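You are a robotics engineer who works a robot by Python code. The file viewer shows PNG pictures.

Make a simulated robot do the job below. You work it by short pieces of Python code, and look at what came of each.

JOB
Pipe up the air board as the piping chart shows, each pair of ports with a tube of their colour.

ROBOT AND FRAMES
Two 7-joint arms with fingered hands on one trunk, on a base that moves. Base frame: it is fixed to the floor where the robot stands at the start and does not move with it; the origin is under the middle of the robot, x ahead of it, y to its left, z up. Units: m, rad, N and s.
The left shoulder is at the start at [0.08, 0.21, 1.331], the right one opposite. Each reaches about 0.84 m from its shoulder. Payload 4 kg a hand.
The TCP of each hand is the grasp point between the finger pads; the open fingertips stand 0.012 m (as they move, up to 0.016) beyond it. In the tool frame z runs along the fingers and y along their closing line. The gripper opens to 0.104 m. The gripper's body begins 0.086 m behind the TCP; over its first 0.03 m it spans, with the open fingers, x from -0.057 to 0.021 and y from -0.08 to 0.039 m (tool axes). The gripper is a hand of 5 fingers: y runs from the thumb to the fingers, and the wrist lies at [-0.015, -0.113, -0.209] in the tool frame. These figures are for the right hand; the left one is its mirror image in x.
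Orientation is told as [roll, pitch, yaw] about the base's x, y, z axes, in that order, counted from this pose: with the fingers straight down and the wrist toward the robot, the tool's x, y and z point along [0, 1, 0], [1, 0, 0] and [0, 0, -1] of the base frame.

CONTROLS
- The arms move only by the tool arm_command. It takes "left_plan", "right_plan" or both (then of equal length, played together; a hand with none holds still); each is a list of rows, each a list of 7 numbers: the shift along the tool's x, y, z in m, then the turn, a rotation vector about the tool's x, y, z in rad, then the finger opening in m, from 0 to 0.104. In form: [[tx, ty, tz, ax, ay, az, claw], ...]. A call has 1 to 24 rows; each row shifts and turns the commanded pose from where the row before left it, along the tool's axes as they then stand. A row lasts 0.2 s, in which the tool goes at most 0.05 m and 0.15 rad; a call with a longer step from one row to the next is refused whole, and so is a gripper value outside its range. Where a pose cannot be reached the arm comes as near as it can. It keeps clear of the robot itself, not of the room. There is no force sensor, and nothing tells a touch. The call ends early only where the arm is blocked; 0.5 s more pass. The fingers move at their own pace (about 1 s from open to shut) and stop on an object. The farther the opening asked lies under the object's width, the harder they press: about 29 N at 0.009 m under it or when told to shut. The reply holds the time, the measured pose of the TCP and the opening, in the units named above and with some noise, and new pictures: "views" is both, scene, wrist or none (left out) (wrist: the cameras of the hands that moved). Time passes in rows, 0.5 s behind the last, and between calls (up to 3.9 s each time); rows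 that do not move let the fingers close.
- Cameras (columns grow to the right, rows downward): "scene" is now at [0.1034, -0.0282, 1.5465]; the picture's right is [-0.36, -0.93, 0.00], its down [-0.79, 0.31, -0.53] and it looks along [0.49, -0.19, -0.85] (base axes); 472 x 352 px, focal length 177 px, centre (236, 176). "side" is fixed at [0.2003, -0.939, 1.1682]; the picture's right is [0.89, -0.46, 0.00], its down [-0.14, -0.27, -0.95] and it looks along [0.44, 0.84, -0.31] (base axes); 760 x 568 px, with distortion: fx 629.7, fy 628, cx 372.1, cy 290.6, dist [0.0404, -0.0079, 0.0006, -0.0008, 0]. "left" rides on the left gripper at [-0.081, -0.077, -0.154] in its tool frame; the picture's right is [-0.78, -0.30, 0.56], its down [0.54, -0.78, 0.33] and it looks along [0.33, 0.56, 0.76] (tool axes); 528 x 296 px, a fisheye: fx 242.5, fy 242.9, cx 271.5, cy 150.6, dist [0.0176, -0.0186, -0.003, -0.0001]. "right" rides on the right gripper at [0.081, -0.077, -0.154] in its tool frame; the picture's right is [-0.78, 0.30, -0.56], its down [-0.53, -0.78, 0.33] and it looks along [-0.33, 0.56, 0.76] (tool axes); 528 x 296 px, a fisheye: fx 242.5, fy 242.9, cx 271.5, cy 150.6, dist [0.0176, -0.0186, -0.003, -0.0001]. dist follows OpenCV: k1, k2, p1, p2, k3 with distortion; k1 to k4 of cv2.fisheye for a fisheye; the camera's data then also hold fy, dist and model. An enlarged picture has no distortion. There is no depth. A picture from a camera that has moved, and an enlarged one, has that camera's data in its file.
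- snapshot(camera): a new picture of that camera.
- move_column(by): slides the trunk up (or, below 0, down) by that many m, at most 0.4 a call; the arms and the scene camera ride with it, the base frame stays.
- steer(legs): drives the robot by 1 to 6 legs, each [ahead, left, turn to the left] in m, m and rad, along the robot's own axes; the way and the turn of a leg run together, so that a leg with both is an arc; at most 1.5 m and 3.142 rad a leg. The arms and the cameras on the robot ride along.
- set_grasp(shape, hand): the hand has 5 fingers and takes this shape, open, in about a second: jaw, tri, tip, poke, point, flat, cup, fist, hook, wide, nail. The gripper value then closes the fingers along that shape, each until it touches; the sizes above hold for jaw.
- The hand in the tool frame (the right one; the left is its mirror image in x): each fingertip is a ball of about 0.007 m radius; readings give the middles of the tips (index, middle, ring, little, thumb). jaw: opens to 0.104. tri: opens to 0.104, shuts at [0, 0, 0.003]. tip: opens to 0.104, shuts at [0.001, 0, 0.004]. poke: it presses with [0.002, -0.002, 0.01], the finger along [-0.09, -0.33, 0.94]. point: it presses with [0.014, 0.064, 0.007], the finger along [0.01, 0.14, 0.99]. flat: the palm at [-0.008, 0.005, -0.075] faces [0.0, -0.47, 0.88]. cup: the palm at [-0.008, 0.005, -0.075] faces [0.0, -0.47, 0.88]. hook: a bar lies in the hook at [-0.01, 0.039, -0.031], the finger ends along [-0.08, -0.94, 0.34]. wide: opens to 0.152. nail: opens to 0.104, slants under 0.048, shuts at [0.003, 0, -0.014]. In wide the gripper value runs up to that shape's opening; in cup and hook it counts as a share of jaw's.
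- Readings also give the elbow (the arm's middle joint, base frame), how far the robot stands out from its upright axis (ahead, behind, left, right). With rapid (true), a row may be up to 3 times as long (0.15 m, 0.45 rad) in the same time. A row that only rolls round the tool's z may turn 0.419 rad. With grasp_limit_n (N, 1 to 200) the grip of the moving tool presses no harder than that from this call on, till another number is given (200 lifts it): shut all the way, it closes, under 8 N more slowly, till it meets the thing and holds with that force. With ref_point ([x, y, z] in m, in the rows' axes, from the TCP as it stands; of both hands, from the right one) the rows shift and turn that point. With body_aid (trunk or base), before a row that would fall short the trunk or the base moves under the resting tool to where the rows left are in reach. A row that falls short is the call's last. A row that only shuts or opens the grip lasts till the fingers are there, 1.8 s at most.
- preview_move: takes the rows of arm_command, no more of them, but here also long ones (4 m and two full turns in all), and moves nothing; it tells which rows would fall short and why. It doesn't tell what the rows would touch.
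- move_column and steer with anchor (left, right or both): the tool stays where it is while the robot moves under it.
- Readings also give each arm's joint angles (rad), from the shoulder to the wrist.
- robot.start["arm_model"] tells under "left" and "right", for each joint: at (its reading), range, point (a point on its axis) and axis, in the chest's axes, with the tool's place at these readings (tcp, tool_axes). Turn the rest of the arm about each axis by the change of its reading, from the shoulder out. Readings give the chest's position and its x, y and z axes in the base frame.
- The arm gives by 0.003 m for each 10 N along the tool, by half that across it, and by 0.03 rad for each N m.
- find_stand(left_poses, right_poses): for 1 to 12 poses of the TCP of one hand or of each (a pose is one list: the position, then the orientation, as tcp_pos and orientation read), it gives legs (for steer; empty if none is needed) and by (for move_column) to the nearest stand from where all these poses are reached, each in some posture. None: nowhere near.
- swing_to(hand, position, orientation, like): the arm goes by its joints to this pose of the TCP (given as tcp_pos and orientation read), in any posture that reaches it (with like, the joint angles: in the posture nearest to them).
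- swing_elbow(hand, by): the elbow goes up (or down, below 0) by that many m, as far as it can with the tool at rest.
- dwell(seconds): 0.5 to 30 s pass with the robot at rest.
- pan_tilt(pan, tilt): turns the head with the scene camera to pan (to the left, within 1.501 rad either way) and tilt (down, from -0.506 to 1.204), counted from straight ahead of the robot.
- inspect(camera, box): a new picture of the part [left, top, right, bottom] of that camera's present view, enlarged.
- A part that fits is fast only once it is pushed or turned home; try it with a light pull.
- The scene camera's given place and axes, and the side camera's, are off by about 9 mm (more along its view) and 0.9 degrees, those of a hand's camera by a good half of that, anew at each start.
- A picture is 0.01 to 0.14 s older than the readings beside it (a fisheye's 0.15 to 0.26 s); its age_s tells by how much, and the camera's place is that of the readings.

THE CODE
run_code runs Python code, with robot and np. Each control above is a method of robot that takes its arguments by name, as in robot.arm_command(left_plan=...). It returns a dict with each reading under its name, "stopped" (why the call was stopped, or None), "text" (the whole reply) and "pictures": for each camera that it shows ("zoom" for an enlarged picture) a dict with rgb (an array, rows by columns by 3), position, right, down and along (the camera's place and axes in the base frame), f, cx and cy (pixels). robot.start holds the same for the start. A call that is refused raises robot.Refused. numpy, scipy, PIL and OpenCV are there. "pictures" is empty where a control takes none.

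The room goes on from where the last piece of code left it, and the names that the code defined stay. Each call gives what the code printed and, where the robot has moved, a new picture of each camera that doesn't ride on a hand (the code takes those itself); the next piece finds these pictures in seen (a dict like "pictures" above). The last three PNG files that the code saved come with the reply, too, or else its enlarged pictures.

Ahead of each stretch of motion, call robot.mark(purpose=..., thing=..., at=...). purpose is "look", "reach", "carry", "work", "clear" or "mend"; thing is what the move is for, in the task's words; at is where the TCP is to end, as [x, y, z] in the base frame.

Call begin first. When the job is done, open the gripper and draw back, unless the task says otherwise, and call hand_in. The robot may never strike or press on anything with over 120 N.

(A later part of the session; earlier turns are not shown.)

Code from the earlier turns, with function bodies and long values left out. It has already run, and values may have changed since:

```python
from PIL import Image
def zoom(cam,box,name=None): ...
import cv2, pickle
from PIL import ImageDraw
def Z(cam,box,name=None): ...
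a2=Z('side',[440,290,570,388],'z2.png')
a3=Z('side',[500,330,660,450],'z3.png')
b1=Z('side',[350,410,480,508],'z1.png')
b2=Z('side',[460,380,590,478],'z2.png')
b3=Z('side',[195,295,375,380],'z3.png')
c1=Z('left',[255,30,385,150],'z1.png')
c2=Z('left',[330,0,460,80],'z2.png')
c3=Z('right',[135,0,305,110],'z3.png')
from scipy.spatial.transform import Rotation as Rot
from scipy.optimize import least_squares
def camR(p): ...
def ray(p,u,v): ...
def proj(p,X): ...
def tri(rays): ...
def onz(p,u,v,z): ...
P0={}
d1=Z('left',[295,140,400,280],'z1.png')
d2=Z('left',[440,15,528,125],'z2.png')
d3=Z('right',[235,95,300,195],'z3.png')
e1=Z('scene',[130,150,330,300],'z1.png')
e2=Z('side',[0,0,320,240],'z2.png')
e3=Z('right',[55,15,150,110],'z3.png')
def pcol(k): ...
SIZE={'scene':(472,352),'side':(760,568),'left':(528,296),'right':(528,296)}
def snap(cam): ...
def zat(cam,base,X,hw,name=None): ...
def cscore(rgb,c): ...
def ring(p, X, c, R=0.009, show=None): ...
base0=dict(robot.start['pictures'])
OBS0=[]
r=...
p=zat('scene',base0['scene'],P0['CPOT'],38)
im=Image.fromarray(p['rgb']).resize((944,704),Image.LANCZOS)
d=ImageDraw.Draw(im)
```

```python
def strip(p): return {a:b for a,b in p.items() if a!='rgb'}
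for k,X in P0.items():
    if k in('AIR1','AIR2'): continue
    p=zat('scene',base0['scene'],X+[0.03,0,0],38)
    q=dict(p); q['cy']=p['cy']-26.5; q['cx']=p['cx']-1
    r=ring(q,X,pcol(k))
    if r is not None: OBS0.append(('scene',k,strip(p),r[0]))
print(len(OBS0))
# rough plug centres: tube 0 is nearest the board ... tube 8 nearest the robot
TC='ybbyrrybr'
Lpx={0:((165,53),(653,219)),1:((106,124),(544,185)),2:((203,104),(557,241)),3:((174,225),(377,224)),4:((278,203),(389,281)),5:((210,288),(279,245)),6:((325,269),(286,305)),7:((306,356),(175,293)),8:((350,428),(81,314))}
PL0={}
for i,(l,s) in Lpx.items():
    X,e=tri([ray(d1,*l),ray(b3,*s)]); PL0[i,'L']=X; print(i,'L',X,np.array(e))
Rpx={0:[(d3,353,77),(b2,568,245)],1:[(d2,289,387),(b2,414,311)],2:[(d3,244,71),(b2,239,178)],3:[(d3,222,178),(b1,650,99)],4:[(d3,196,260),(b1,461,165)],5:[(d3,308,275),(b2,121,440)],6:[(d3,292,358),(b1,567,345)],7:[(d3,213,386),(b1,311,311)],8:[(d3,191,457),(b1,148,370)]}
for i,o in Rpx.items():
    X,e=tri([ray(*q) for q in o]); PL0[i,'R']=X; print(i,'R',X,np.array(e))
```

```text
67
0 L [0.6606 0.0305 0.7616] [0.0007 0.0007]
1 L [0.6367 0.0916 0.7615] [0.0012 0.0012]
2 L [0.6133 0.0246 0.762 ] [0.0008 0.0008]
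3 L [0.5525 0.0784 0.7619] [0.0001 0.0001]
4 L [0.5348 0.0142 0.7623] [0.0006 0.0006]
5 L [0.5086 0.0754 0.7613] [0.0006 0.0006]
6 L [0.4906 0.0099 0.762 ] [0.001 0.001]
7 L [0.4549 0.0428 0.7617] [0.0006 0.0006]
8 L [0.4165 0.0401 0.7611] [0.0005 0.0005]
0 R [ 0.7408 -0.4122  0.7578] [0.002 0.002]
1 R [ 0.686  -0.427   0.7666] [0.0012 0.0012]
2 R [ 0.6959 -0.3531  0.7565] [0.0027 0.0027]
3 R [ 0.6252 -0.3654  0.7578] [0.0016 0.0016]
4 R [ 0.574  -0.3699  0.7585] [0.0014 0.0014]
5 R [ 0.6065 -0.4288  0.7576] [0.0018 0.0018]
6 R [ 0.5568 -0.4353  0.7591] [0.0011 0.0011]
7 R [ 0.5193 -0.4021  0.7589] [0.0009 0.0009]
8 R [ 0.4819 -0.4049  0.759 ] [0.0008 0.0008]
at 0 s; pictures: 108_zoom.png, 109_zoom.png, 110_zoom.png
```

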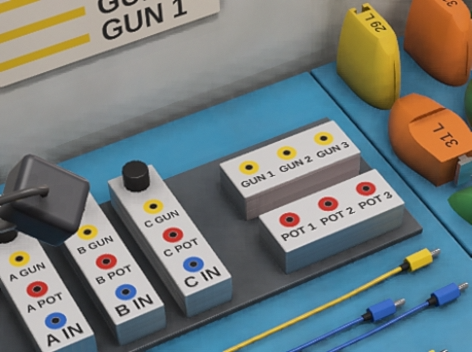

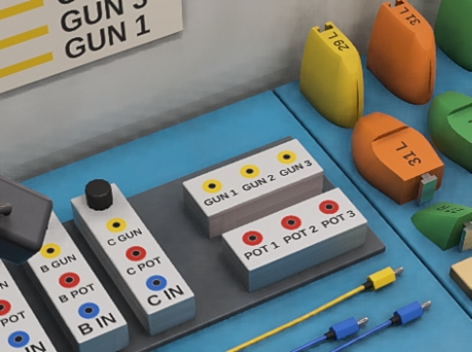

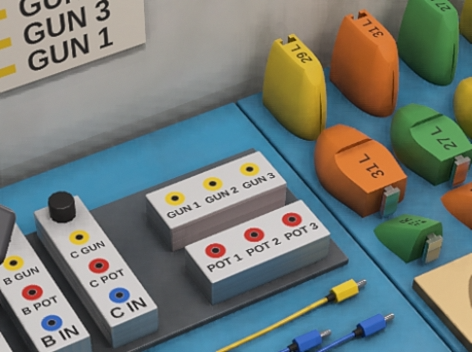

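```python
PL0[1,'R'],PL0[2,'R']=PL0[2,'R'],PL0[1,'R']; PL0[4,'R'],PL0[5,'R']=PL0[5,'R'],PL0[4,'R']
PL0[2,'R']=np.array([0.678,-0.421,0.758])
CAL={c:np.zeros(6) for c in SIZE}   # mount correction in the camera's own axes: shift, rotation vector
def cor(p,cam,cal=None):
    c=CAL[cam] if cal is None else cal
    R=camR(p); R2=R@Rot.from_rotvec(c[3:]).as_matrix()
    q=dict(p); q['position']=np.array(p['position'])+R@c[:3]; q['right'],q['down'],q['along']=R2.T
    return q
def bundle1(OBS,pts0):
    keys=list(pts0); cams=list(SIZE)
    sig={'scene':(.009,.016),'side':(.009,.016),'left':(.005,.009),'right':(.005,.009)}
    def un(x): return {c:x[6*i:6*i+6] for i,c in enumerate(cams)},{k:x[24+3*i:27+3*i] for i,k in enumerate(keys)}
    def f(x):
        C,Pn=un(x); r=[]
        for cam,k,p,uv in OBS:
            r+=list((proj(cor(p,cam,C[cam]),Pn[k])-uv)/(0.5 if isinstance(k,str) else 2.0))
        for c in cams: r+=list(C[c][:3]/sig[c][0])+list(C[c][3:]/sig[c][1])
        for grp in ([k for k in keys if isinstance(k,str)],[k for k in keys if not isinstance(k,str)]):
            zs=np.array([Pn[k][2] for k in grp]); r+=list((zs-zs.mean())/0.0003)
        return np.array(r)
    x0=np.r_[np.concatenate([CAL[c] for c in cams]),np.concatenate([pts0[k] for k in keys])]
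    s=least_squares(f,x0,loss='soft_l1',x_scale=0.01)
    print('rms',np.sqrt(np.mean(s.fun[:2*len(OBS)]**2)))
    return un(s.x)
OB=list(OBS0)
for i,(l,s) in Lpx.items(): OB+=[('left',(i,'L'),strip(d1),np.array(l)),('side',(i,'L'),strip(b3),np.array(s))]
sw={1:2,2:1,4:5,5:4}
for i,o in Rpx.items():
    for q in o:
        cam='right' if q[0] is d3 else ('left' if q[0] is d2 else 'side')
        OB.append((cam,(sw.get(i,i),'R'),strip(q[0]),np.array(q[1:])))
C,Pn=bundle1(OB,{**P0,**PL0})
CAL.update(C)
for c in C: print(c,C[c])
for k in Pn: print(k,Pn[k])
```

```text
rms 0.29443645567982274
scene [ 0.0003  0.0074  0.0051 -0.0143 -0.0002  0.0007]
side [ 0.0026  0.0023  0.003   0.004  -0.0042  0.0045]
left [-0.0029  0.0005  0.001  -0.0058 -0.0029  0.0034]
right [ 0.0046  0.0017 -0.0016  0.0007  0.0016  0.0114]
AIR1 [0.7858 0.1071 0.796 ]
AIR2 [0.7917 0.0655 0.796 ]
AIR3 [0.7977 0.0239 0.796 ]
AIN [ 0.7595 -0.0705  0.796 ]
APOT [ 0.8011 -0.0646  0.796 ]
AGUN [ 0.8428 -0.0587  0.796 ]
BIN [ 0.769  -0.138   0.7959]
BPOT [ 0.8108 -0.1321  0.796 ]
BGUN [ 0.8525 -0.1261  0.796 ]
CIN [ 0.7786 -0.2053  0.7959]
CPOT [ 0.8204 -0.1993  0.7959]
CGUN [ 0.8621 -0.1933  0.7959]
POT1 [ 0.7994 -0.3076  0.7959]
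POT2 [ 0.8053 -0.3493  0.7959]
POT3 [ 0.8112 -0.3909  0.7959]
GUN1 [ 0.8786 -0.2964  0.7959]
GUN2 [ 0.8846 -0.338   0.796 ]
GUN3 [ 0.8904 -0.3796  0.7959]
(0, 'L') [0.6596 0.0355 0.7634]
(1, 'L') [0.6354 0.0968 0.7634]
(2, 'L') [0.6125 0.0299 0.7634]
(3, 'L') [0.552  0.0839 0.7635]
(4, 'L') [0.5342 0.0198 0.7634]
(5, 'L') [0.5078 0.0805 0.7634]
(6, 'L') [0.4899 0.0154 0.7634]
(7, 'L') [0.4543 0.0481 0.7634]
(8, 'L') [0.4158 0.0452 0.7634]
(0, 'R') [ 0.7352 -0.4153  0.7635]
(1, 'R') [ 0.6911 -0.3574  0.7634]
(2, 'R') [ 0.6869 -0.4211  0.7635]
(3, 'R') [ 0.6214 -0.3689  0.7635]
(4, 'R') [ 0.6028 -0.432   0.7634]
(5, 'R') [ 0.5712 -0.3729  0.7635]
(6, 'R') [ 0.5541 -0.4376  0.7636]
(7, 'R') [ 0.5169 -0.4047  0.7635]
(8, 'R') [ 0.4799 -0.4074  0.7635]
at 0 s; pictures: none, as the robot has not moved
```

```python
PORT={k:v for k,v in Pn.items() if isinstance(k,str)}; PL={k:v for k,v in Pn.items() if not isinstance(k,str)}
YAW=np.arctan2(*(lambda d:(d[0],-d[1]))(PORT['GUN3']-PORT['GUN1']+PORT['CIN']-PORT['AIN'])); print('yaw',YAW)
def frame_from_axis(a,up=(0,0,1)):
    a=a/np.linalg.norm(a); y=np.cross(up,a); y/=np.linalg.norm(y); return np.array([np.cross(y,a),y,a]).T   # z along the pin
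b1c=cor(b1,'side')
ax=PL[8,'R']-PL[8,'L']; ax/=np.linalg.norm(ax); sd=np.cross([0,0,1],ax)  # sd points away from the robot
def vert(c,ax,F,Lb,k,end):
    Rr=F/np.sqrt(3); an=k*np.pi/3; s=np.cross([0,0,1],ax)
    return c+ax*Lb/2*end+Rr*(np.cos(an)*s+np.sin(an)*np.array([0,0,1.]))
p=zat('side',base0['side'],PL[8,'R'],62); pc=cor(p,'side')
u,v=proj(pc,PL[8,'R']).astype(int)
Image.fromarray(p['rgb'][v-100:v+110,u-100:u+130]).resize((230*4,210*4),Image.BICUBIC).save('z1.png'); print(u-100,v-100)
sc=cor(base0['scene'],'scene'); e1c=cor(e1,'scene')
for q in [(130,181),(375,52),(60,208)]: print('edge',onz(e1c,*q,0.7555))
for q in [(165,235),(190,222),(318,148),(258,245),(188,272),(318,270)]: print('floor',onz(e1c,*q,0.0),onz(e1c,*q,0.15))
```

```text
yaw 0.1410735247524377
287 195
edge [0.375  0.1083 0.7555]
edge [ 0.4597 -0.4649  0.7555]
edge [0.3728 0.2376 0.7555]
floor [0.4138 0.1674 0.    ] [0.3832 0.1484 0.15  ]
floor [0.4234 0.0744 0.    ] [0.3919 0.0645 0.15  ]
floor [ 0.5039 -0.4627  0.    ] [ 0.4645 -0.4202  0.15  ]
floor [ 0.2682 -0.1206  0.    ] [ 0.2518 -0.1115  0.15  ]
floor [0.2754 0.1262 0.    ] [0.2583 0.1113 0.15  ]
floor [ 0.1252 -0.2782  0.    ] [ 0.1227 -0.2537  0.15  ]
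at 0 s; pictures: z1.png
```

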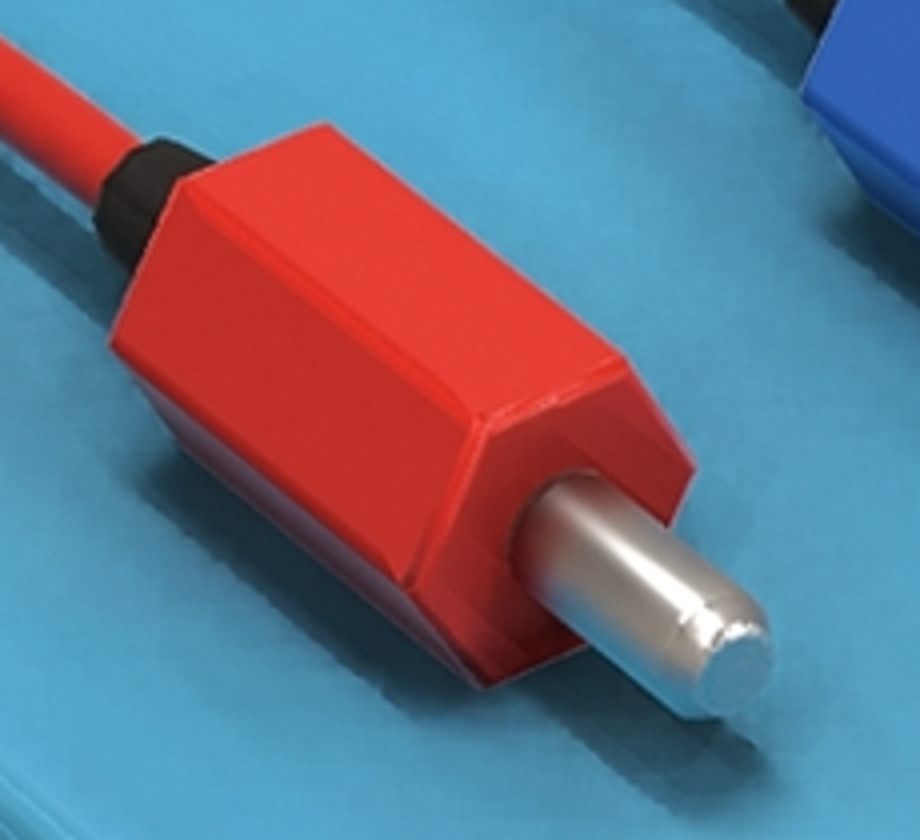

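```python
def cv(x,y): return np.array([287+(x+.5)/4-.5,195+(y+.5)/4-.5])
pts={(0,1):cv(697,467),(1,1):cv(624,356),(2,1):cv(480,420),(3,1):cv(408,585),(4,1):cv(484,691),(1,-1):cv(329,122),(2,-1):cv(180,179),(3,-1):cv(108,344),(4,-1):cv(183,450)}
def f(x):
    c=np.r_[x[:2],PL[8,'R'][2]]; a=np.array([np.cos(x[2]),np.sin(x[2]),0]); r=[]
    for (k,e),uv in pts.items(): r+=list(proj(pc,vert(c,a,x[3],x[4],k,e))-uv)
    r+=list(proj(pc,c+a*(x[4]/2+x[5]))-cv(737,678))
    return r
s=least_squares(f,[*PL[8,'R'][:2],np.arctan2(ax[1],ax[0]),.016,.028,.014],x_scale=.01); print(s.x,np.round(s.fun,2))
dist=np.linalg.norm(PL[8,'R']-pc['position']); print('mm/px4',dist/pc['f']/4*1000,'pin dia',np.hypot(742-655,578-690)*dist/pc['f']/4)
p=zat('side',base0['side'],PORT['POT3'],62); pc2=cor(p,'side')
u,v=proj(pc2,PORT['POT3']).astype(int)
Image.fromarray(p['rgb'][v-40:v+40,u-60:u+60]).resize((120*8,80*8),Image.BICUBIC).save('z1.png')
print(((PORT['POT3']-pc2['position'])@pc2['along'])/pc2['f']/8*1000)
```

```text
[ 0.4798 -0.4074 -1.4322  0.0139  0.0229  0.0137] [ 0.45 -0.9   0.56  0.68 -0.2   0.1  -0.6   0.79 -1.    0.27 -0.63  0.    0.33  0.41  0.39  0.02  0.22 -0.79  0.48 -0.59]
mm/px4 0.04658892435103641 pin dia 0.006607255640073944
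0.027334270204222424
at 0 s; pictures: z1.png
```

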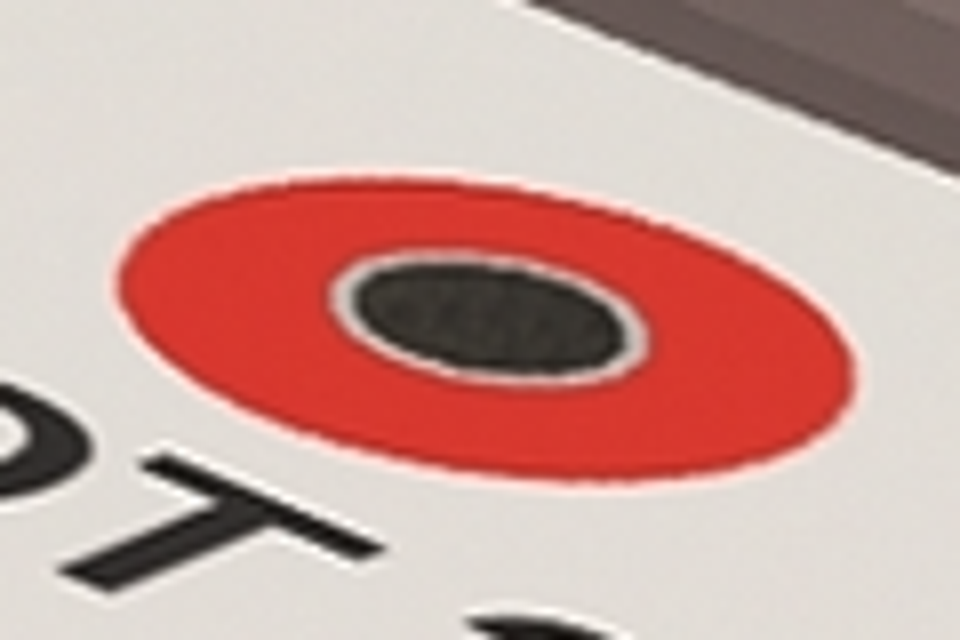

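```python
robot.mark(purpose='reach',thing='tube plugs',at=[0.48,-0.41,0.765])
r=robot.set_grasp(shape='tip',hand='right'); 
r=robot.set_grasp(shape='tip',hand='left'); print(r['text'])
f1=Z('side',[60,0,320,200],'z1.png')
Image.fromarray(snap('right')['rgb']).resize((1056,592),Image.LANCZOS).save('z2.png')
```

```text
t: 1.8
left_tcp_pos: [0.4932, 0.0292, 1.0852]
left_orientation: [0.002, 0.002, -0.001]
left_gripper_width: 0.1029
left_shape: tip
left_fingertips: [[-0.0011, 0.0581, 0.004], [0.0087, -0.004, -0.0418], [0.025, -0.0078, -0.05], [0.0373, -0.009, -0.0555], [0.0003, -0.0582, 0.0023]]
left_joint angles: [-0.372, 0.578, -0.173, 1.798, -0.23, -1.796, 0.428]
left_elbow: [0.2189, 0.1617, 1.0689]
right_tcp_pos: [0.3153, -0.2898, 1.0824]
right_orientation: [0.0, 0.001, 0.002]
right_gripper_width: 0.1038
right_shape: tip
right_fingertips: [[0.0009, 0.0582, 0.0021], [-0.0091, -0.0038, -0.0467], [-0.0257, -0.0076, -0.0556], [-0.0374, -0.0086, -0.0614], [0.0002, -0.0591, 0.002]]
right_joint angles: [0.302, 0.096, 0.38, 2.478, 0.398, -2.012, -0.415]
right_elbow: [0.0927, -0.2046, 1.031]
trunk travel left (down, up): [-0.706, 0.134]
robot x, y, heading: [0.001, 0.0023, 0.0]
stands out: [0.56, 0.27, 0.293, 0.353]
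chest position: [0.0022, -0.0014, 1.3308]
chest axes: [[1.0, 0.0, -0.0018], [0.0, 1.0, 0.0006], [0.0018, -0.0006, 1.0]]
head pan, tilt: [-0.368, 1.014]
at 2 s; pictures: scene, side, z1.png, z2.png
```

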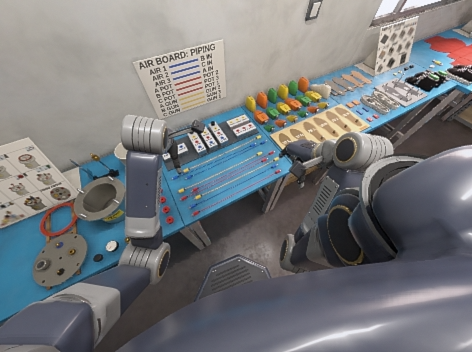

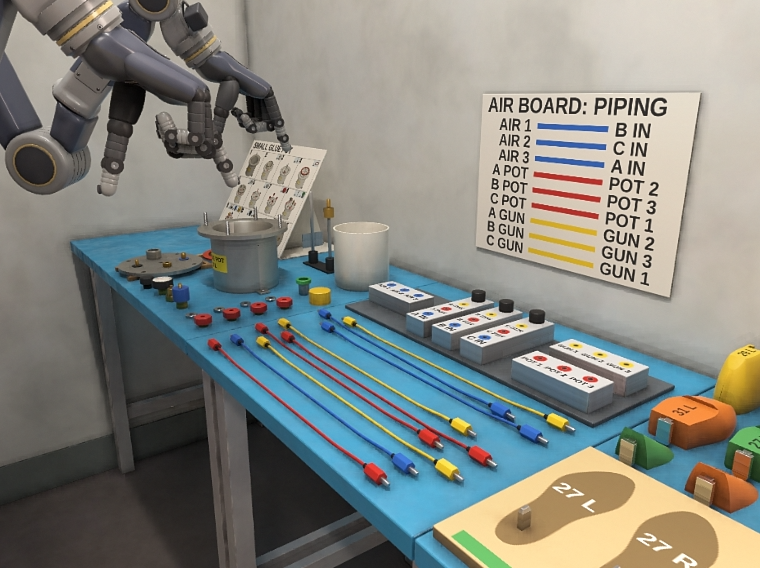

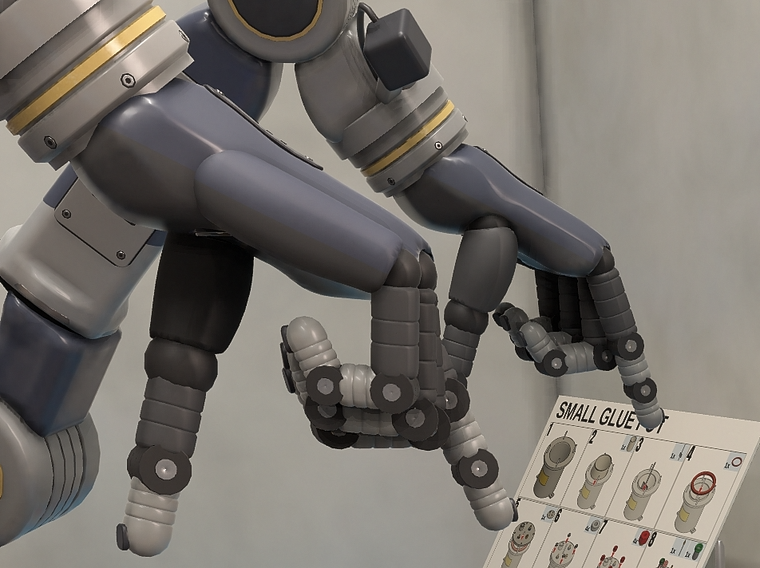

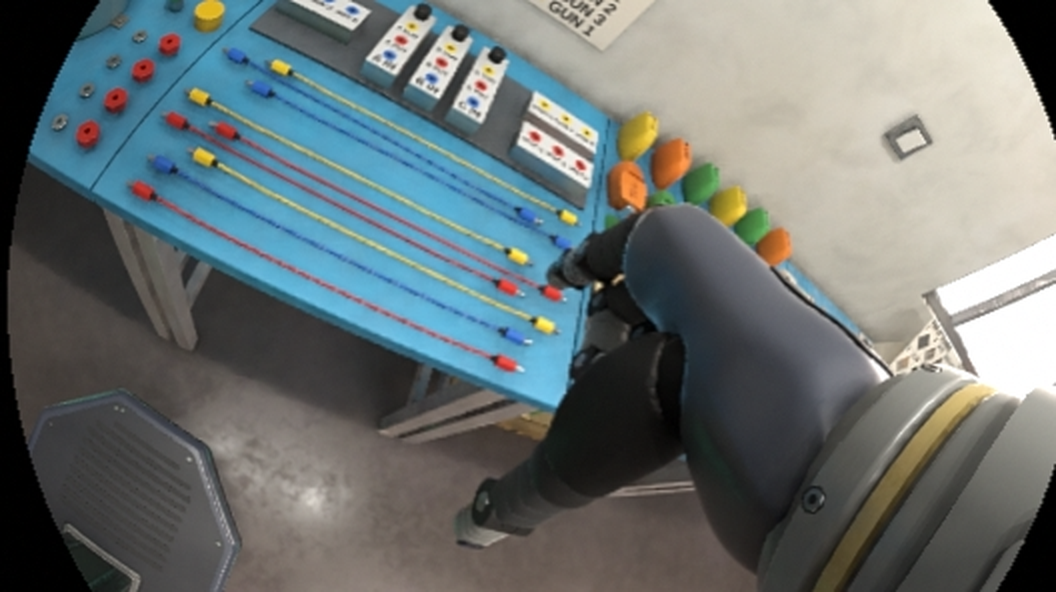

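```python
R0=np.array([[0,1,0],[1,0,0],[0,0,-1.]]).T
def ori2R(o): return Rot.from_euler('xyz',o).as_matrix()@R0
def R2ori(R): return Rot.from_matrix(R@R0.T).as_euler('xyz')
ST=r
def pose(h,st=None):
    st=st or ST; return np.array(st[h+'_tcp_pos']),ori2R(st[h+'_orientation'])
tp,tR=pose('right'); f1c=cor(f1,'side')
def ontool(p,u,v,x,tp,tR):
    o,d=ray(p,u,v); o=tR.T@(o-tp); d=tR.T@d; return o+d*(x-o[0])/d[0]
for n,u,v,x in [('littlePIP',392,393,-.053),('littleDIP',324,386,-.048),('ringPIP',417,420,-.037),('ringDIP',326,416,-.035),('midPIP',432,427,-.02),('midDIP',333,430,-.018),('idxPIP',450,400,-.003),('idxDIP',477,468,-.006),('idxtip',494,510,.001),('thumbtip',147,533,0),('thumbIP',166,469,-.008),('littletip',305,337,-.0374),('littleMCP',403,270,-.048)]:
    print(n,ontool(f1c,u,v,x,tp,tR))
print('mm/px',np.linalg.norm(tp-f1c['position'])/f1c['f']*1000)
AM=robot.start['arm_model']
def fk(h,q,full=False):
    m=AM[h]; R=np.eye(3); t=np.zeros(3); ax=[];pt=[]
    for i in range(7):
        a=np.array(m['axis'][i]); a=a/np.linalg.norm(a); p=np.array(m['point'][i])
        ax.append(R@a); pt.append(R@p+t)
        Ri=Rot.from_rotvec(a*(q[i]-m['at'][i])).as_matrix()
        t=R@(p-Ri@p)+t; R=R@Ri
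    P=R@np.array(m['tcp'])+t; RR=R@np.array(m['tool_axes']).T
    return (P,RR,np.array(ax),np.array(pt)) if full else (P,RR)
def chest(st=None):
    st=st or ST; return np.array(st['chest position']),np.array(st['chest axes']).T
for h in('left','right'):
    cp,cR=chest(); P,R=fk(h,ST[h+'_joint angles']); print(cp+cR@P,R2ori(cR@R),ST[h+'_tcp_pos'])
```

```text
littlePIP [-0.053   0.0161 -0.0409]
littleDIP [-0.048  -0.0038 -0.0435]
ringPIP [-0.037   0.027  -0.0308]
ringDIP [-0.035  -0.0017 -0.0332]
midPIP [-0.02    0.0358 -0.0268]
midDIP [-0.018   0.0032 -0.0272]
idxPIP [-0.003   0.0469 -0.0343]
idxDIP [-0.006   0.0538 -0.0107]
idxtip [0.001  0.0607 0.0055]
thumbtip [ 0.     -0.0571  0.0051]
thumbIP [-0.008  -0.0495 -0.0163]
littletip [-0.0374 -0.0063 -0.0582]
littleMCP [-0.048   0.024  -0.0783]
mm/px 0.36906633364054087
[0.491  0.0289 1.0876] [-0.0002 -0.0015  0.0011] [0.4932, 0.0292, 1.0852]
[ 0.3131 -0.2907  1.0839] [ 0.0005 -0.0006 -0.    ] [0.3153, -0.2898, 1.0824]
at 2 s; pictures: none, as the robot has not moved
```

```python
EV=np.array([np.cos(YAW),np.sin(YAW),0]); EW=np.array([-np.sin(YAW),np.cos(YAW),0]); EZ=np.array([0,0,1.])
def vw(X): return np.array([X@EV,X@EW,X[2]])
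SG={'right':1,'left':-1}
def Rz(a): return Rot.from_rotvec([0,0,a]).as_matrix()
def Rlean(h,lean,yaw=0.):
    # lean>0: little-finger side down (wrist outward); yaw>0: wrist swung toward the robot's middle
    s=SG[h]
    return Rz(YAW-s*yaw)@Rot.from_rotvec([s*lean,0,0]).as_matrix()@R0
print(Rlean('right',0.7)@np.array([-0.015,-0.113,-0.209]),Rlean('left',0.7)@np.array([0.015,-0.113,-0.209]))
def ik(h,P,R,q0,it=60,qn=None):
    rng=np.array(AM[h]['range']); q=np.array(q0,float); mid=rng.mean(1); hw=(rng[:,1]-rng[:,0])/2
    for i in range(it):
        p,r,ax,pt=fk(h,q,True)
        e=np.r_[P-p,0.3*Rot.from_matrix(R@r.T).as_rotvec()]
        J=np.r_[np.cross(ax,p-pt).T,0.3*ax.T]
        Ji=J.T@np.linalg.inv(J@J.T+1e-4*np.eye(6))
        g=-((q-mid)/hw)**5*0.15 if i<it-8 else np.zeros(7)
        dq=Ji@e+(np.eye(7)-Ji@J)@g
        dq*=min(1,0.4/max(np.abs(dq).max(),1e-9))
        q=np.clip(q+dq,rng[:,0],rng[:,1])
    p,r,ax,pt=fk(h,q,True)
    err=np.linalg.norm(P-p)+0.3*np.linalg.norm(Rot.from_matrix(R@r.T).as_rotvec())
    return q,err,np.minimum(q-rng[:,0],rng[:,1]-q).min(),pt
for k in PL: print(k,vw(PL[k]))
for k in PORT: print(k,vw(PORT[k]))
def test(v0,w0,zc,verbose=False):
    cp=EV*v0+EW*w0+EZ*zc; cR=Rz(YAW); worst=9; out=[]
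    for h,e,ports in(('right','R',['GUN1','GUN3','AIN','CIN']),('left','L',['CGUN','AIR1','AGUN'])):
        T=[((i,e),PL[i,e],Rlean(h,-0.85)) for i in(0,4,6,8)]+[((k,y),PORT[k]+EZ*0.02,Rlean(h,0.72,y)) for k in ports for y in(0.2,1.0)]
        for n,P,R in T:
            q,err,m,pt=ik(h,cR.T@(P-cp),cR.T@R,AM[h]['at'],30)
            if err>0.002: m=-err
            worst=min(worst,m); out.append(round(m,2))
            if verbose: print(h,n,np.round(q,2),round(m,2),'elbow',np.round(pt[3]+[0,0,zc],2),'wrist',np.round(pt[5]+[0,0,zc],2))
    return worst,out
for v0 in(0.05,0.12,0.18):
    for zc in(1.15,1.25,1.33):
        w,o=test(v0,-0.255,zc); print(v0,zc,[float(a) for a in o])
```

```text
[-0.0913 -0.1606  0.1502] [-0.1324  0.1288  0.1502]
(0, 'L') [ 0.658  -0.0576  0.7634]
(1, 'L') [0.6427 0.0065 0.7634]
(2, 'L') [ 0.6106 -0.0565  0.7634]
(3, 'L') [0.5583 0.0054 0.7635]
(4, 'L') [ 0.5317 -0.0555  0.7634]
(5, 'L') [0.514  0.0083 0.7634]
(6, 'L') [ 0.4872 -0.0536  0.7634]
(7, 'L') [ 0.4565 -0.0162  0.7634]
(8, 'L') [ 0.418  -0.0137  0.7634]
(0, 'R') [ 0.6695 -0.5146  0.7635]
(1, 'R') [ 0.6339 -0.451   0.7634]
(2, 'R') [ 0.6209 -0.5135  0.7635]
(3, 'R') [ 0.5634 -0.4526  0.7635]
(4, 'R') [ 0.5361 -0.5125  0.7634]
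(5, 'R') [ 0.5131 -0.4495  0.7635]
(6, 'R') [ 0.487  -0.5111  0.7636]
(7, 'R') [ 0.4549 -0.4734  0.7635]
(8, 'R') [ 0.4179 -0.4708  0.7635]
AIR1 [ 0.7931 -0.0044  0.796 ]
AIR2 [ 0.7931 -0.0464  0.796 ]
AIR3 [ 0.7931 -0.0885  0.796 ]
AIN [ 0.742  -0.1766  0.796 ]
APOT [ 0.7841 -0.1766  0.796 ]
AGUN [ 0.8262 -0.1767  0.796 ]
BIN [ 0.742  -0.2447  0.7959]
BPOT [ 0.7842 -0.2448  0.796 ]
BGUN [ 0.8263 -0.2448  0.796 ]
CIN [ 0.742  -0.3127  0.7959]
CPOT [ 0.7842 -0.3126  0.7959]
CGUN [ 0.8264 -0.3126  0.7959]
POT1 [ 0.7482 -0.417   0.7959]
POT2 [ 0.7482 -0.459   0.7959]
POT3 [ 0.7482 -0.501   0.7959]
GUN1 [ 0.8282 -0.417   0.7959]
GUN2 [ 0.8283 -0.459   0.796 ]
GUN3 [ 0.8282 -0.501   0.7959]
0.05 1.15 [0.87, 0.73, 0.7, 0.55, 0.12, 0.66, -0.03, 0.69, 0.78, 0.61, 0.95, 1.01, 0.7, 0.55, 0.52, 0.65, -0.16, -0.15, 0.36, 0.92, 0.25, 0.54]
0.05 1.25 [0.63, 0.91, 0.89, 0.78, -0.32, 0.19, -0.32, 0.24, 0.4, 0.07, 0.63, 0.73, 0.58, 0.74, 0.71, 0.82, -0.34, -0.37, -0.26, 0.59, -0.34, -0.08]
0.05 1.33 [-0.08, 0.88, 0.99, 0.88, -0.31, -0.28, -0.56, -0.36, -0.23, -0.42, -0.01, 0.26, -0.26, 0.8, 0.82, 0.9, -0.41, -0.39, -0.34, -0.08, -0.51, -0.24]
0.12 1.15 [0.79, 0.7, 0.65, 0.59, 0.82, 1.09, 0.68, 1.11, 1.16, 0.77, 1.02, 0.87, 0.61, 0.5, 0.49, 0.55, 0.73, 0.6, 0.86, 1.12, 0.87, 1.0]
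0.12 1.25 [0.97, 0.9, 0.86, 0.63, 0.45, 0.8, 0.22, 0.82, 0.87, 0.61, 1.03, 0.96, 0.79, 0.68, 0.67, 0.71, 0.31, 0.04, 0.56, 1.01, 0.52, 0.69]
0.12 1.33 [0.59, 1.0, 0.92, 0.68, -0.24, 0.38, -0.07, 0.41, 0.48, 0.12, 0.69, 0.64, 0.52, 0.79, 0.76, 0.81, -0.26, -0.07, -0.06, 0.67, -0.04, 0.17]
0.18 1.15 [0.74, 0.62, 0.54, 0.4, 0.91, 1.02, 0.8, 1.09, 1.1, 0.63, 0.98, 0.78, 0.54, 0.48, 0.49, 0.47, 1.08, 0.87, 0.75, 1.0, 1.02, 0.96]
0.18 1.25 [0.92, 0.81, 0.61, 0.38, 0.87, 1.11, 0.73, 1.13, 1.14, 0.59, 1.24, 0.91, 0.73, 0.65, 0.64, 0.55, 0.78, 0.62, 0.92, 1.26, 0.92, 1.01]
0.18 1.33 [0.87, 0.87, 0.66, 0.5, 0.48, 0.78, 0.26, 0.81, 0.82, 0.3, 0.99, 0.61, 0.81, 0.74, 0.71, 0.67, 0.34, -0.03, 0.55, 0.97, 0.55, 0.67]
at 2 s; pictures: none, as the robot has not moved
```

```python
test(0.13,-0.255,1.21,True)
a2c=cor(a2,'side'); c1c=cor(c1,'left'); c3c=cor(c3,'right')
for n,o in {'knobA':[(a2c,228,10),(c1c,217,188),(c3c,268,142)],'knobB':[(a2c,389,66),(c1c,295,113),(c3c,323,185)],'knobC':[(a2c,567,126),(c1c,379,33),(c3c,375,224)]}.items():
    X,e=tri([ray(*q) for q in o]); print(n,vw(X),np.array(e))
ZT=0.7565
for q in [(216,118),(0,335)]: print('back edge',vw(onz(cor(d2,'left') if 0 else cor(c2,'left'),*q,ZT)))
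print('wall',vw(onz(c1c,0,345,ZT)),vw(onz(c1c,330,55,ZT)))
for q in [(165,235),(190,222),(318,148)]: print('leg foot',vw(onz(e1c,*q,0.0)))
for q in [(130,181),(375,52)]: print('edge',vw(onz(e1c,*q,ZT)))
a3c=cor(a3,'side')
for q in [(443,462)]: print('plate corner',vw(onz(a3c,*q,ZT)))
for q in [(443,441)]: print('plate corner top',[vw(onz(a3c,*q,ZT+h)) for h in(0.004,0.006,0.008)])
print('shoe',vw(onz(a3c,698,482,ZT)),'green',vw(onz(a3c,548,560,ZT)),'tray',vw(onz(a3c,428,549,ZT+0.012)))
b3c=cor(b3,'side')
print('yellow cap',vw(onz(b3c,527,128,ZT)),'red knobs',vw(onz(b3c,376,157,ZT)),vw(onz(b3c,35,235,ZT)))
sc_=cor(base0['side'],'side'); print('cup',vw(onz(sc_,362,283,ZT)))
```

```text
right (0, 'R') [-0.19  0.27 -0.11  1.22 -0.96 -1.11  0.28] 0.89 elbow [ 0.14 -0.2   0.92] wrist [ 0.43 -0.11  0.91]
right (4, 'R') [-0.06 -0.16 -0.32  1.64 -1.05 -1.18  0.33] 0.83 elbow [ 0.01 -0.22  0.92] wrist [ 0.29 -0.11  0.91]
right (6, 'R') [ 0.06 -0.34 -0.42  1.74 -1.15 -1.13  0.37] 0.82 elbow [-0.04 -0.21  0.93] wrist [ 0.24 -0.11  0.91]
right (8, 'R') [ 0.19 -0.57 -0.62  1.79 -1.39 -1.15  0.52] 0.58 elbow [-0.1  -0.19  0.97] wrist [ 0.17 -0.07  0.91]
right ('GUN1', 0.2) [ 0.06  0.74  0.23  0.74  0.63 -0.86 -0.11] 0.7 elbow [ 0.26 -0.22  0.98] wrist [ 0.56 -0.29  0.96]
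right ('GUN1', 1.0) [-0.21  0.54  0.12  1.03 -0.53 -0.74  1.57] 0.99 elbow [ 0.21 -0.18  0.94] wrist [ 0.51 -0.15  0.96]
right ('GUN3', 0.2) [ 0.22  0.84  0.33  0.58  0.65 -0.95 -0.33] 0.55 elbow [ 0.28 -0.25  1.  ] wrist [ 0.56 -0.37  0.96]
right ('GUN3', 1.0) [-0.08  0.54  0.22  1.05 -0.33 -0.66  1.24] 1.01 elbow [ 0.21 -0.19  0.94] wrist [ 0.51 -0.23  0.96]
right ('AIN', 0.2) [-0.31  0.5  -0.14  1.09  0.18 -0.67  0.83] 1.05 elbow [ 0.2  -0.17  0.94] wrist [ 0.47 -0.05  0.96]
right ('AIN', 1.0) [-0.59  0.64 -0.25  0.9  -0.73 -1.15  2.26] 0.74 elbow [ 0.22 -0.12  0.96] wrist [0.43 0.09 0.96]
right ('CIN', 0.2) [-0.1   0.39  0.04  1.24  0.49 -0.82  0.32] 1.18 elbow [ 0.17 -0.2   0.93] wrist [ 0.47 -0.18  0.96]
right ('CIN', 1.0) [-0.32  0.36 -0.18  1.28 -0.65 -1.01  1.94] 0.99 elbow [ 0.16 -0.19  0.92] wrist [ 0.43 -0.04  0.96]
left (0, 'L') [-0.2   0.32 -0.35  1.17 -0.91 -1.3   0.42] 0.71 elbow [0.16 0.2  0.92] wrist [0.41 0.05 0.91]
left (4, 'L') [-0.17 -0.07 -0.45  1.56 -1.05 -1.39  0.45] 0.61 elbow [0.04 0.23 0.91] wrist [0.29 0.05 0.91]
left (6, 'L') [-0.19 -0.2  -0.46  1.66 -1.11 -1.41  0.49] 0.6 elbow [0.   0.23 0.92] wrist [0.24 0.05 0.91]
left (8, 'L') [-0.19 -0.51 -0.37  1.83 -1.23 -1.27  0.55] 0.65 elbow [-0.08  0.25  0.96] wrist [0.17 0.09 0.91]
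left ('CGUN', 0.2) [-0.31  0.79  0.04  0.64  0.34 -0.55  0.51] 0.6 elbow [0.27 0.15 0.99] wrist [0.56 0.07 0.96]
left ('CGUN', 1.0) [-0.59  0.88  0.03  0.49 -0.92 -0.88  2.24] 0.46 elbow [0.26 0.09 1.  ] wrist [ 0.51 -0.07  0.96]
left ('AIR1', 0.2) [ 0.24  0.69  0.25  0.82  0.7  -1.03 -0.25] 0.79 elbow [0.25 0.25 0.97] wrist [0.52 0.37 0.96]
left ('AIR1', 1.0) [-0.08  0.41  0.21  1.22 -0.28 -0.71  1.22] 1.18 elbow [0.18 0.2  0.93] wrist [0.48 0.24 0.96]
left ('AGUN', 0.2) [-0.07  0.7   0.13  0.79  0.56 -0.75  0.12] 0.76 elbow [0.25 0.19 0.97] wrist [0.56 0.2  0.96]
left ('AGUN', 1.0) [-0.4   0.61  0.14  0.93 -0.72 -0.81  1.81] 0.89 elbow [0.22 0.15 0.95] wrist [0.51 0.06 0.96]
knobA [ 0.8606 -0.1772  0.8131] [0.0006 0.001  0.0012]
knobB [ 0.8611 -0.2444  0.8122] [0.0011 0.0012 0.0018]
knobC [ 0.8611 -0.3125  0.8122] [0.0015 0.0012 0.0018]
back edge [ 0.9637 -0.5642  0.7565]
back edge [ 0.9575 -0.2706  0.7565]
wall [0.967  0.028  0.7565] [ 0.9391 -0.3103  0.7565]
leg foot [0.4332 0.1075 0.    ]
leg foot [0.4297 0.0141 0.    ]
leg foot [ 0.4338 -0.5289  0.    ]
edge [0.3861 0.0543 0.7565]
edge [ 0.3894 -0.5243  0.7565]
plate corner [ 0.7051 -0.5418  0.7565]
plate corner top [array([ 0.7082, -0.539 ,  0.7605]), array([ 0.7051, -0.5411,  0.7625]), array([ 0.7019, -0.5431,  0.7645])]
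shoe [ 0.7505 -0.5876  0.7565] green [ 0.6854 -0.5872  0.7565] tray [ 0.6479 -0.5778  0.7685]
yellow cap [0.6871 0.0959 0.7565] red knobs [0.6085 0.1012 0.7565] [0.4417 0.0974 0.7565]
cup [0.8262 0.1472 0.7565]
at 2 s; pictures: none, as the robot has not moved
```

```python
tgt=EV*0.115+EW*(-0.255); x,y,hd=ST['robot x, y, heading']; d=tgt[:2]-[x,y]; th=YAW-hd
al=(Rz(-hd-th/2)[:2,:2]@d)/np.sinc(th/2/np.pi)
robot.mark(purpose='reach',thing='yellow tube',at=[0.735,-0.415,0.765])
r=robot.steer(legs=[[float(al[0]),float(al[1]),float(th)]]); ST=r; print(r['text']); print(tgt)
VIEWS=[]   # (camera, set id, port, picture data, pixel)
SETN=[0]
def survey(cams=('left','right'),keys=None,quiet=False):
    SETN[0]+=1
    for cam in cams:
        b=snap(cam); bc=cor(b,cam); n=0; res=[]
        for k in keys or PORT:
            X=PORT[k]; c=(X-bc['position'])@camR(bc)
            if c[2]<0.3*np.linalg.norm(c): continue
            u,v=proj(bc,X)
            if not(6<u<SIZE[cam][0]-6 and 6<v<SIZE[cam][1]-6): continue
            hw={'side':62,'scene':38}.get(cam,max(26,int(242*0.028/np.linalg.norm(c))))
            try: p=zat(cam,bc,X,hw)
            except robot.Refused: continue
            pc=cor(p,cam); rr=ring(pc,X,pcol(k),R=0.0095)
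            if rr is not None and 0.85<rr[1]<1.2:
                VIEWS.append((cam,SETN[0],k,strip(p),rr[0])); n+=1
                res.append((rr[0]-proj(pc,X))/p['f']*c[2]*1000)
        if not quiet: print(cam,n,'ports; mean residual mm',np.mean(res,0) if n else None,np.std(res,0) if n else None)
survey(('left','right','scene','side'))
Image.fromarray(np.vstack([snap('left')['rgb'],snap('right')['rgb']])).save('z1.png')
```

```text
t: 4.4
left_tcp_pos: [0.6339, -0.1446, 1.0848]
left_orientation: [0.001, 0.004, 0.138]
left_gripper_width: 0.1038
left_shape: tip
left_fingertips: [[-0.0011, 0.0576, 0.0018], [0.0088, -0.0046, -0.0471], [0.0243, -0.008, -0.0542], [0.036, -0.0081, -0.0624], [-0.0002, -0.0599, 0.0019]]
left_joint angles: [-0.372, 0.574, -0.173, 1.798, -0.23, -1.796, 0.428]
left_elbow: [0.3427, -0.0538, 1.0667]
right_tcp_pos: [0.5026, -0.486, 1.0822]
right_orientation: [0.0, 0.001, 0.137]
right_gripper_width: 0.104
right_shape: tip
right_fingertips: [[0.0009, 0.0582, 0.0021], [-0.0091, -0.0038, -0.0467], [-0.0257, -0.0076, -0.0556], [-0.0374, -0.0086, -0.0614], [0.0002, -0.0591, 0.002]]
right_joint angles: [0.302, 0.091, 0.38, 2.478, 0.4, -2.007, -0.417]
right_elbow: [0.2686, -0.4276, 1.0301]
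trunk travel left (down, up): [-0.706, 0.134]
robot x, y, heading: [0.1462, -0.2394, 0.138]
stands out: [0.56, 0.27, 0.292, 0.354]
chest position: [0.1527, -0.2413, 1.3302]
chest axes: [[0.9906, 0.1371, -0.0021], [-0.1371, 0.9906, 0.0009], [0.0022, -0.0006, 1.0]]
head pan, tilt: [-0.368, 1.014]
[ 0.1497 -0.2363  0.    ]
left 17 ports; mean residual mm [-0.7824  0.4093] [0.6971 0.6865]
right 15 ports; mean residual mm [-1.3932 -0.7445] [0.1768 0.2891]
scene 13 ports; mean residual mm [-0.2097  0.7895] [0.1018 0.0667]
side 18 ports; mean residual mm [ 0.0046 -0.0026] [0.0314 0.0318]
at 4 s; pictures: scene, side, z1.png
```

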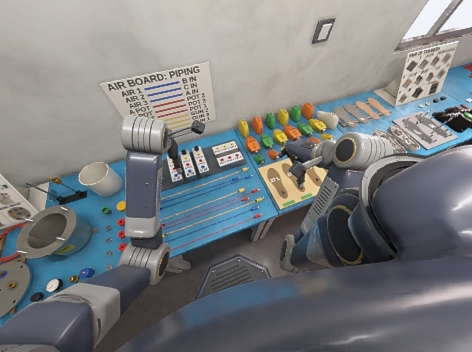

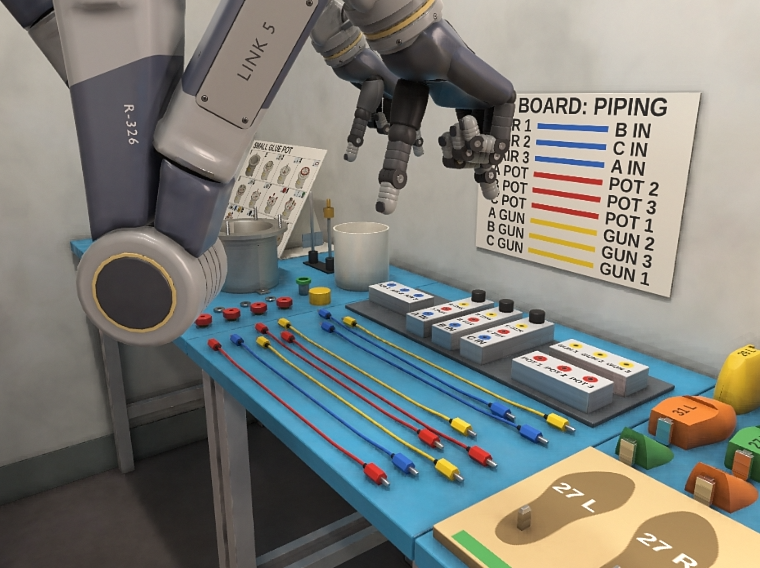

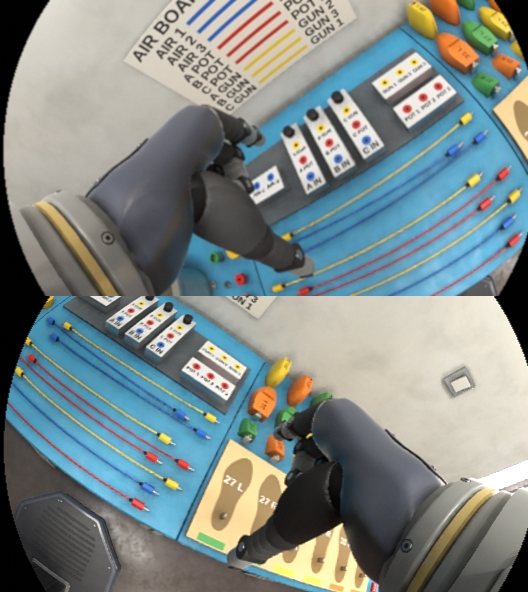

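```python
r=robot.move_column(by=-0.12); ST=r; print(r['text'])
survey(('left','right','scene'))
```

```text
t: 6.4
left_tcp_pos: [0.6338, -0.144, 0.9663]
left_orientation: [0.001, 0.002, 0.138]
left_gripper_width: 0.1038
left_shape: tip
left_fingertips: [[-0.0011, 0.0576, 0.0018], [0.0088, -0.0046, -0.0471], [0.0243, -0.008, -0.0542], [0.036, -0.0081, -0.0624], [-0.0002, -0.0599, 0.0019]]
left_joint angles: [-0.375, 0.576, -0.171, 1.798, -0.23, -1.796, 0.426]
left_elbow: [0.3428, -0.0545, 0.9506]
right_tcp_pos: [0.5022, -0.4851, 0.9634]
right_orientation: [-0.001, 0.0, 0.137]
right_gripper_width: 0.104
right_shape: tip
right_fingertips: [[0.0009, 0.0582, 0.0021], [-0.0091, -0.0038, -0.0467], [-0.0257, -0.0076, -0.0556], [-0.0374, -0.0086, -0.0614], [0.0002, -0.0591, 0.002]]
right_joint angles: [0.293, 0.094, 0.387, 2.478, 0.396, -2.009, -0.415]
right_elbow: [0.2686, -0.4328, 0.9094]
trunk travel left (down, up): [-0.586, 0.254]
robot x, y, heading: [0.1461, -0.2393, 0.138]
stands out: [0.56, 0.27, 0.293, 0.353]
chest position: [0.1527, -0.2404, 1.2105]
chest axes: [[0.9906, 0.1371, -0.0018], [-0.1371, 0.9906, 0.0006], [0.0019, -0.0003, 1.0]]
head pan, tilt: [-0.368, 1.014]
left 15 ports; mean residual mm [ 0.0446 -0.1725] [0.4724 0.5093]
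right 7 ports; mean residual mm [-1.81   -0.2694] [0.1784 0.1858]
scene 13 ports; mean residual mm [-0.2656  0.5807] [0.0703 0.0441]
at 6 s; pictures: scene, side, 239_zoom.png, 240_zoom.png, 241_zoom.png
```

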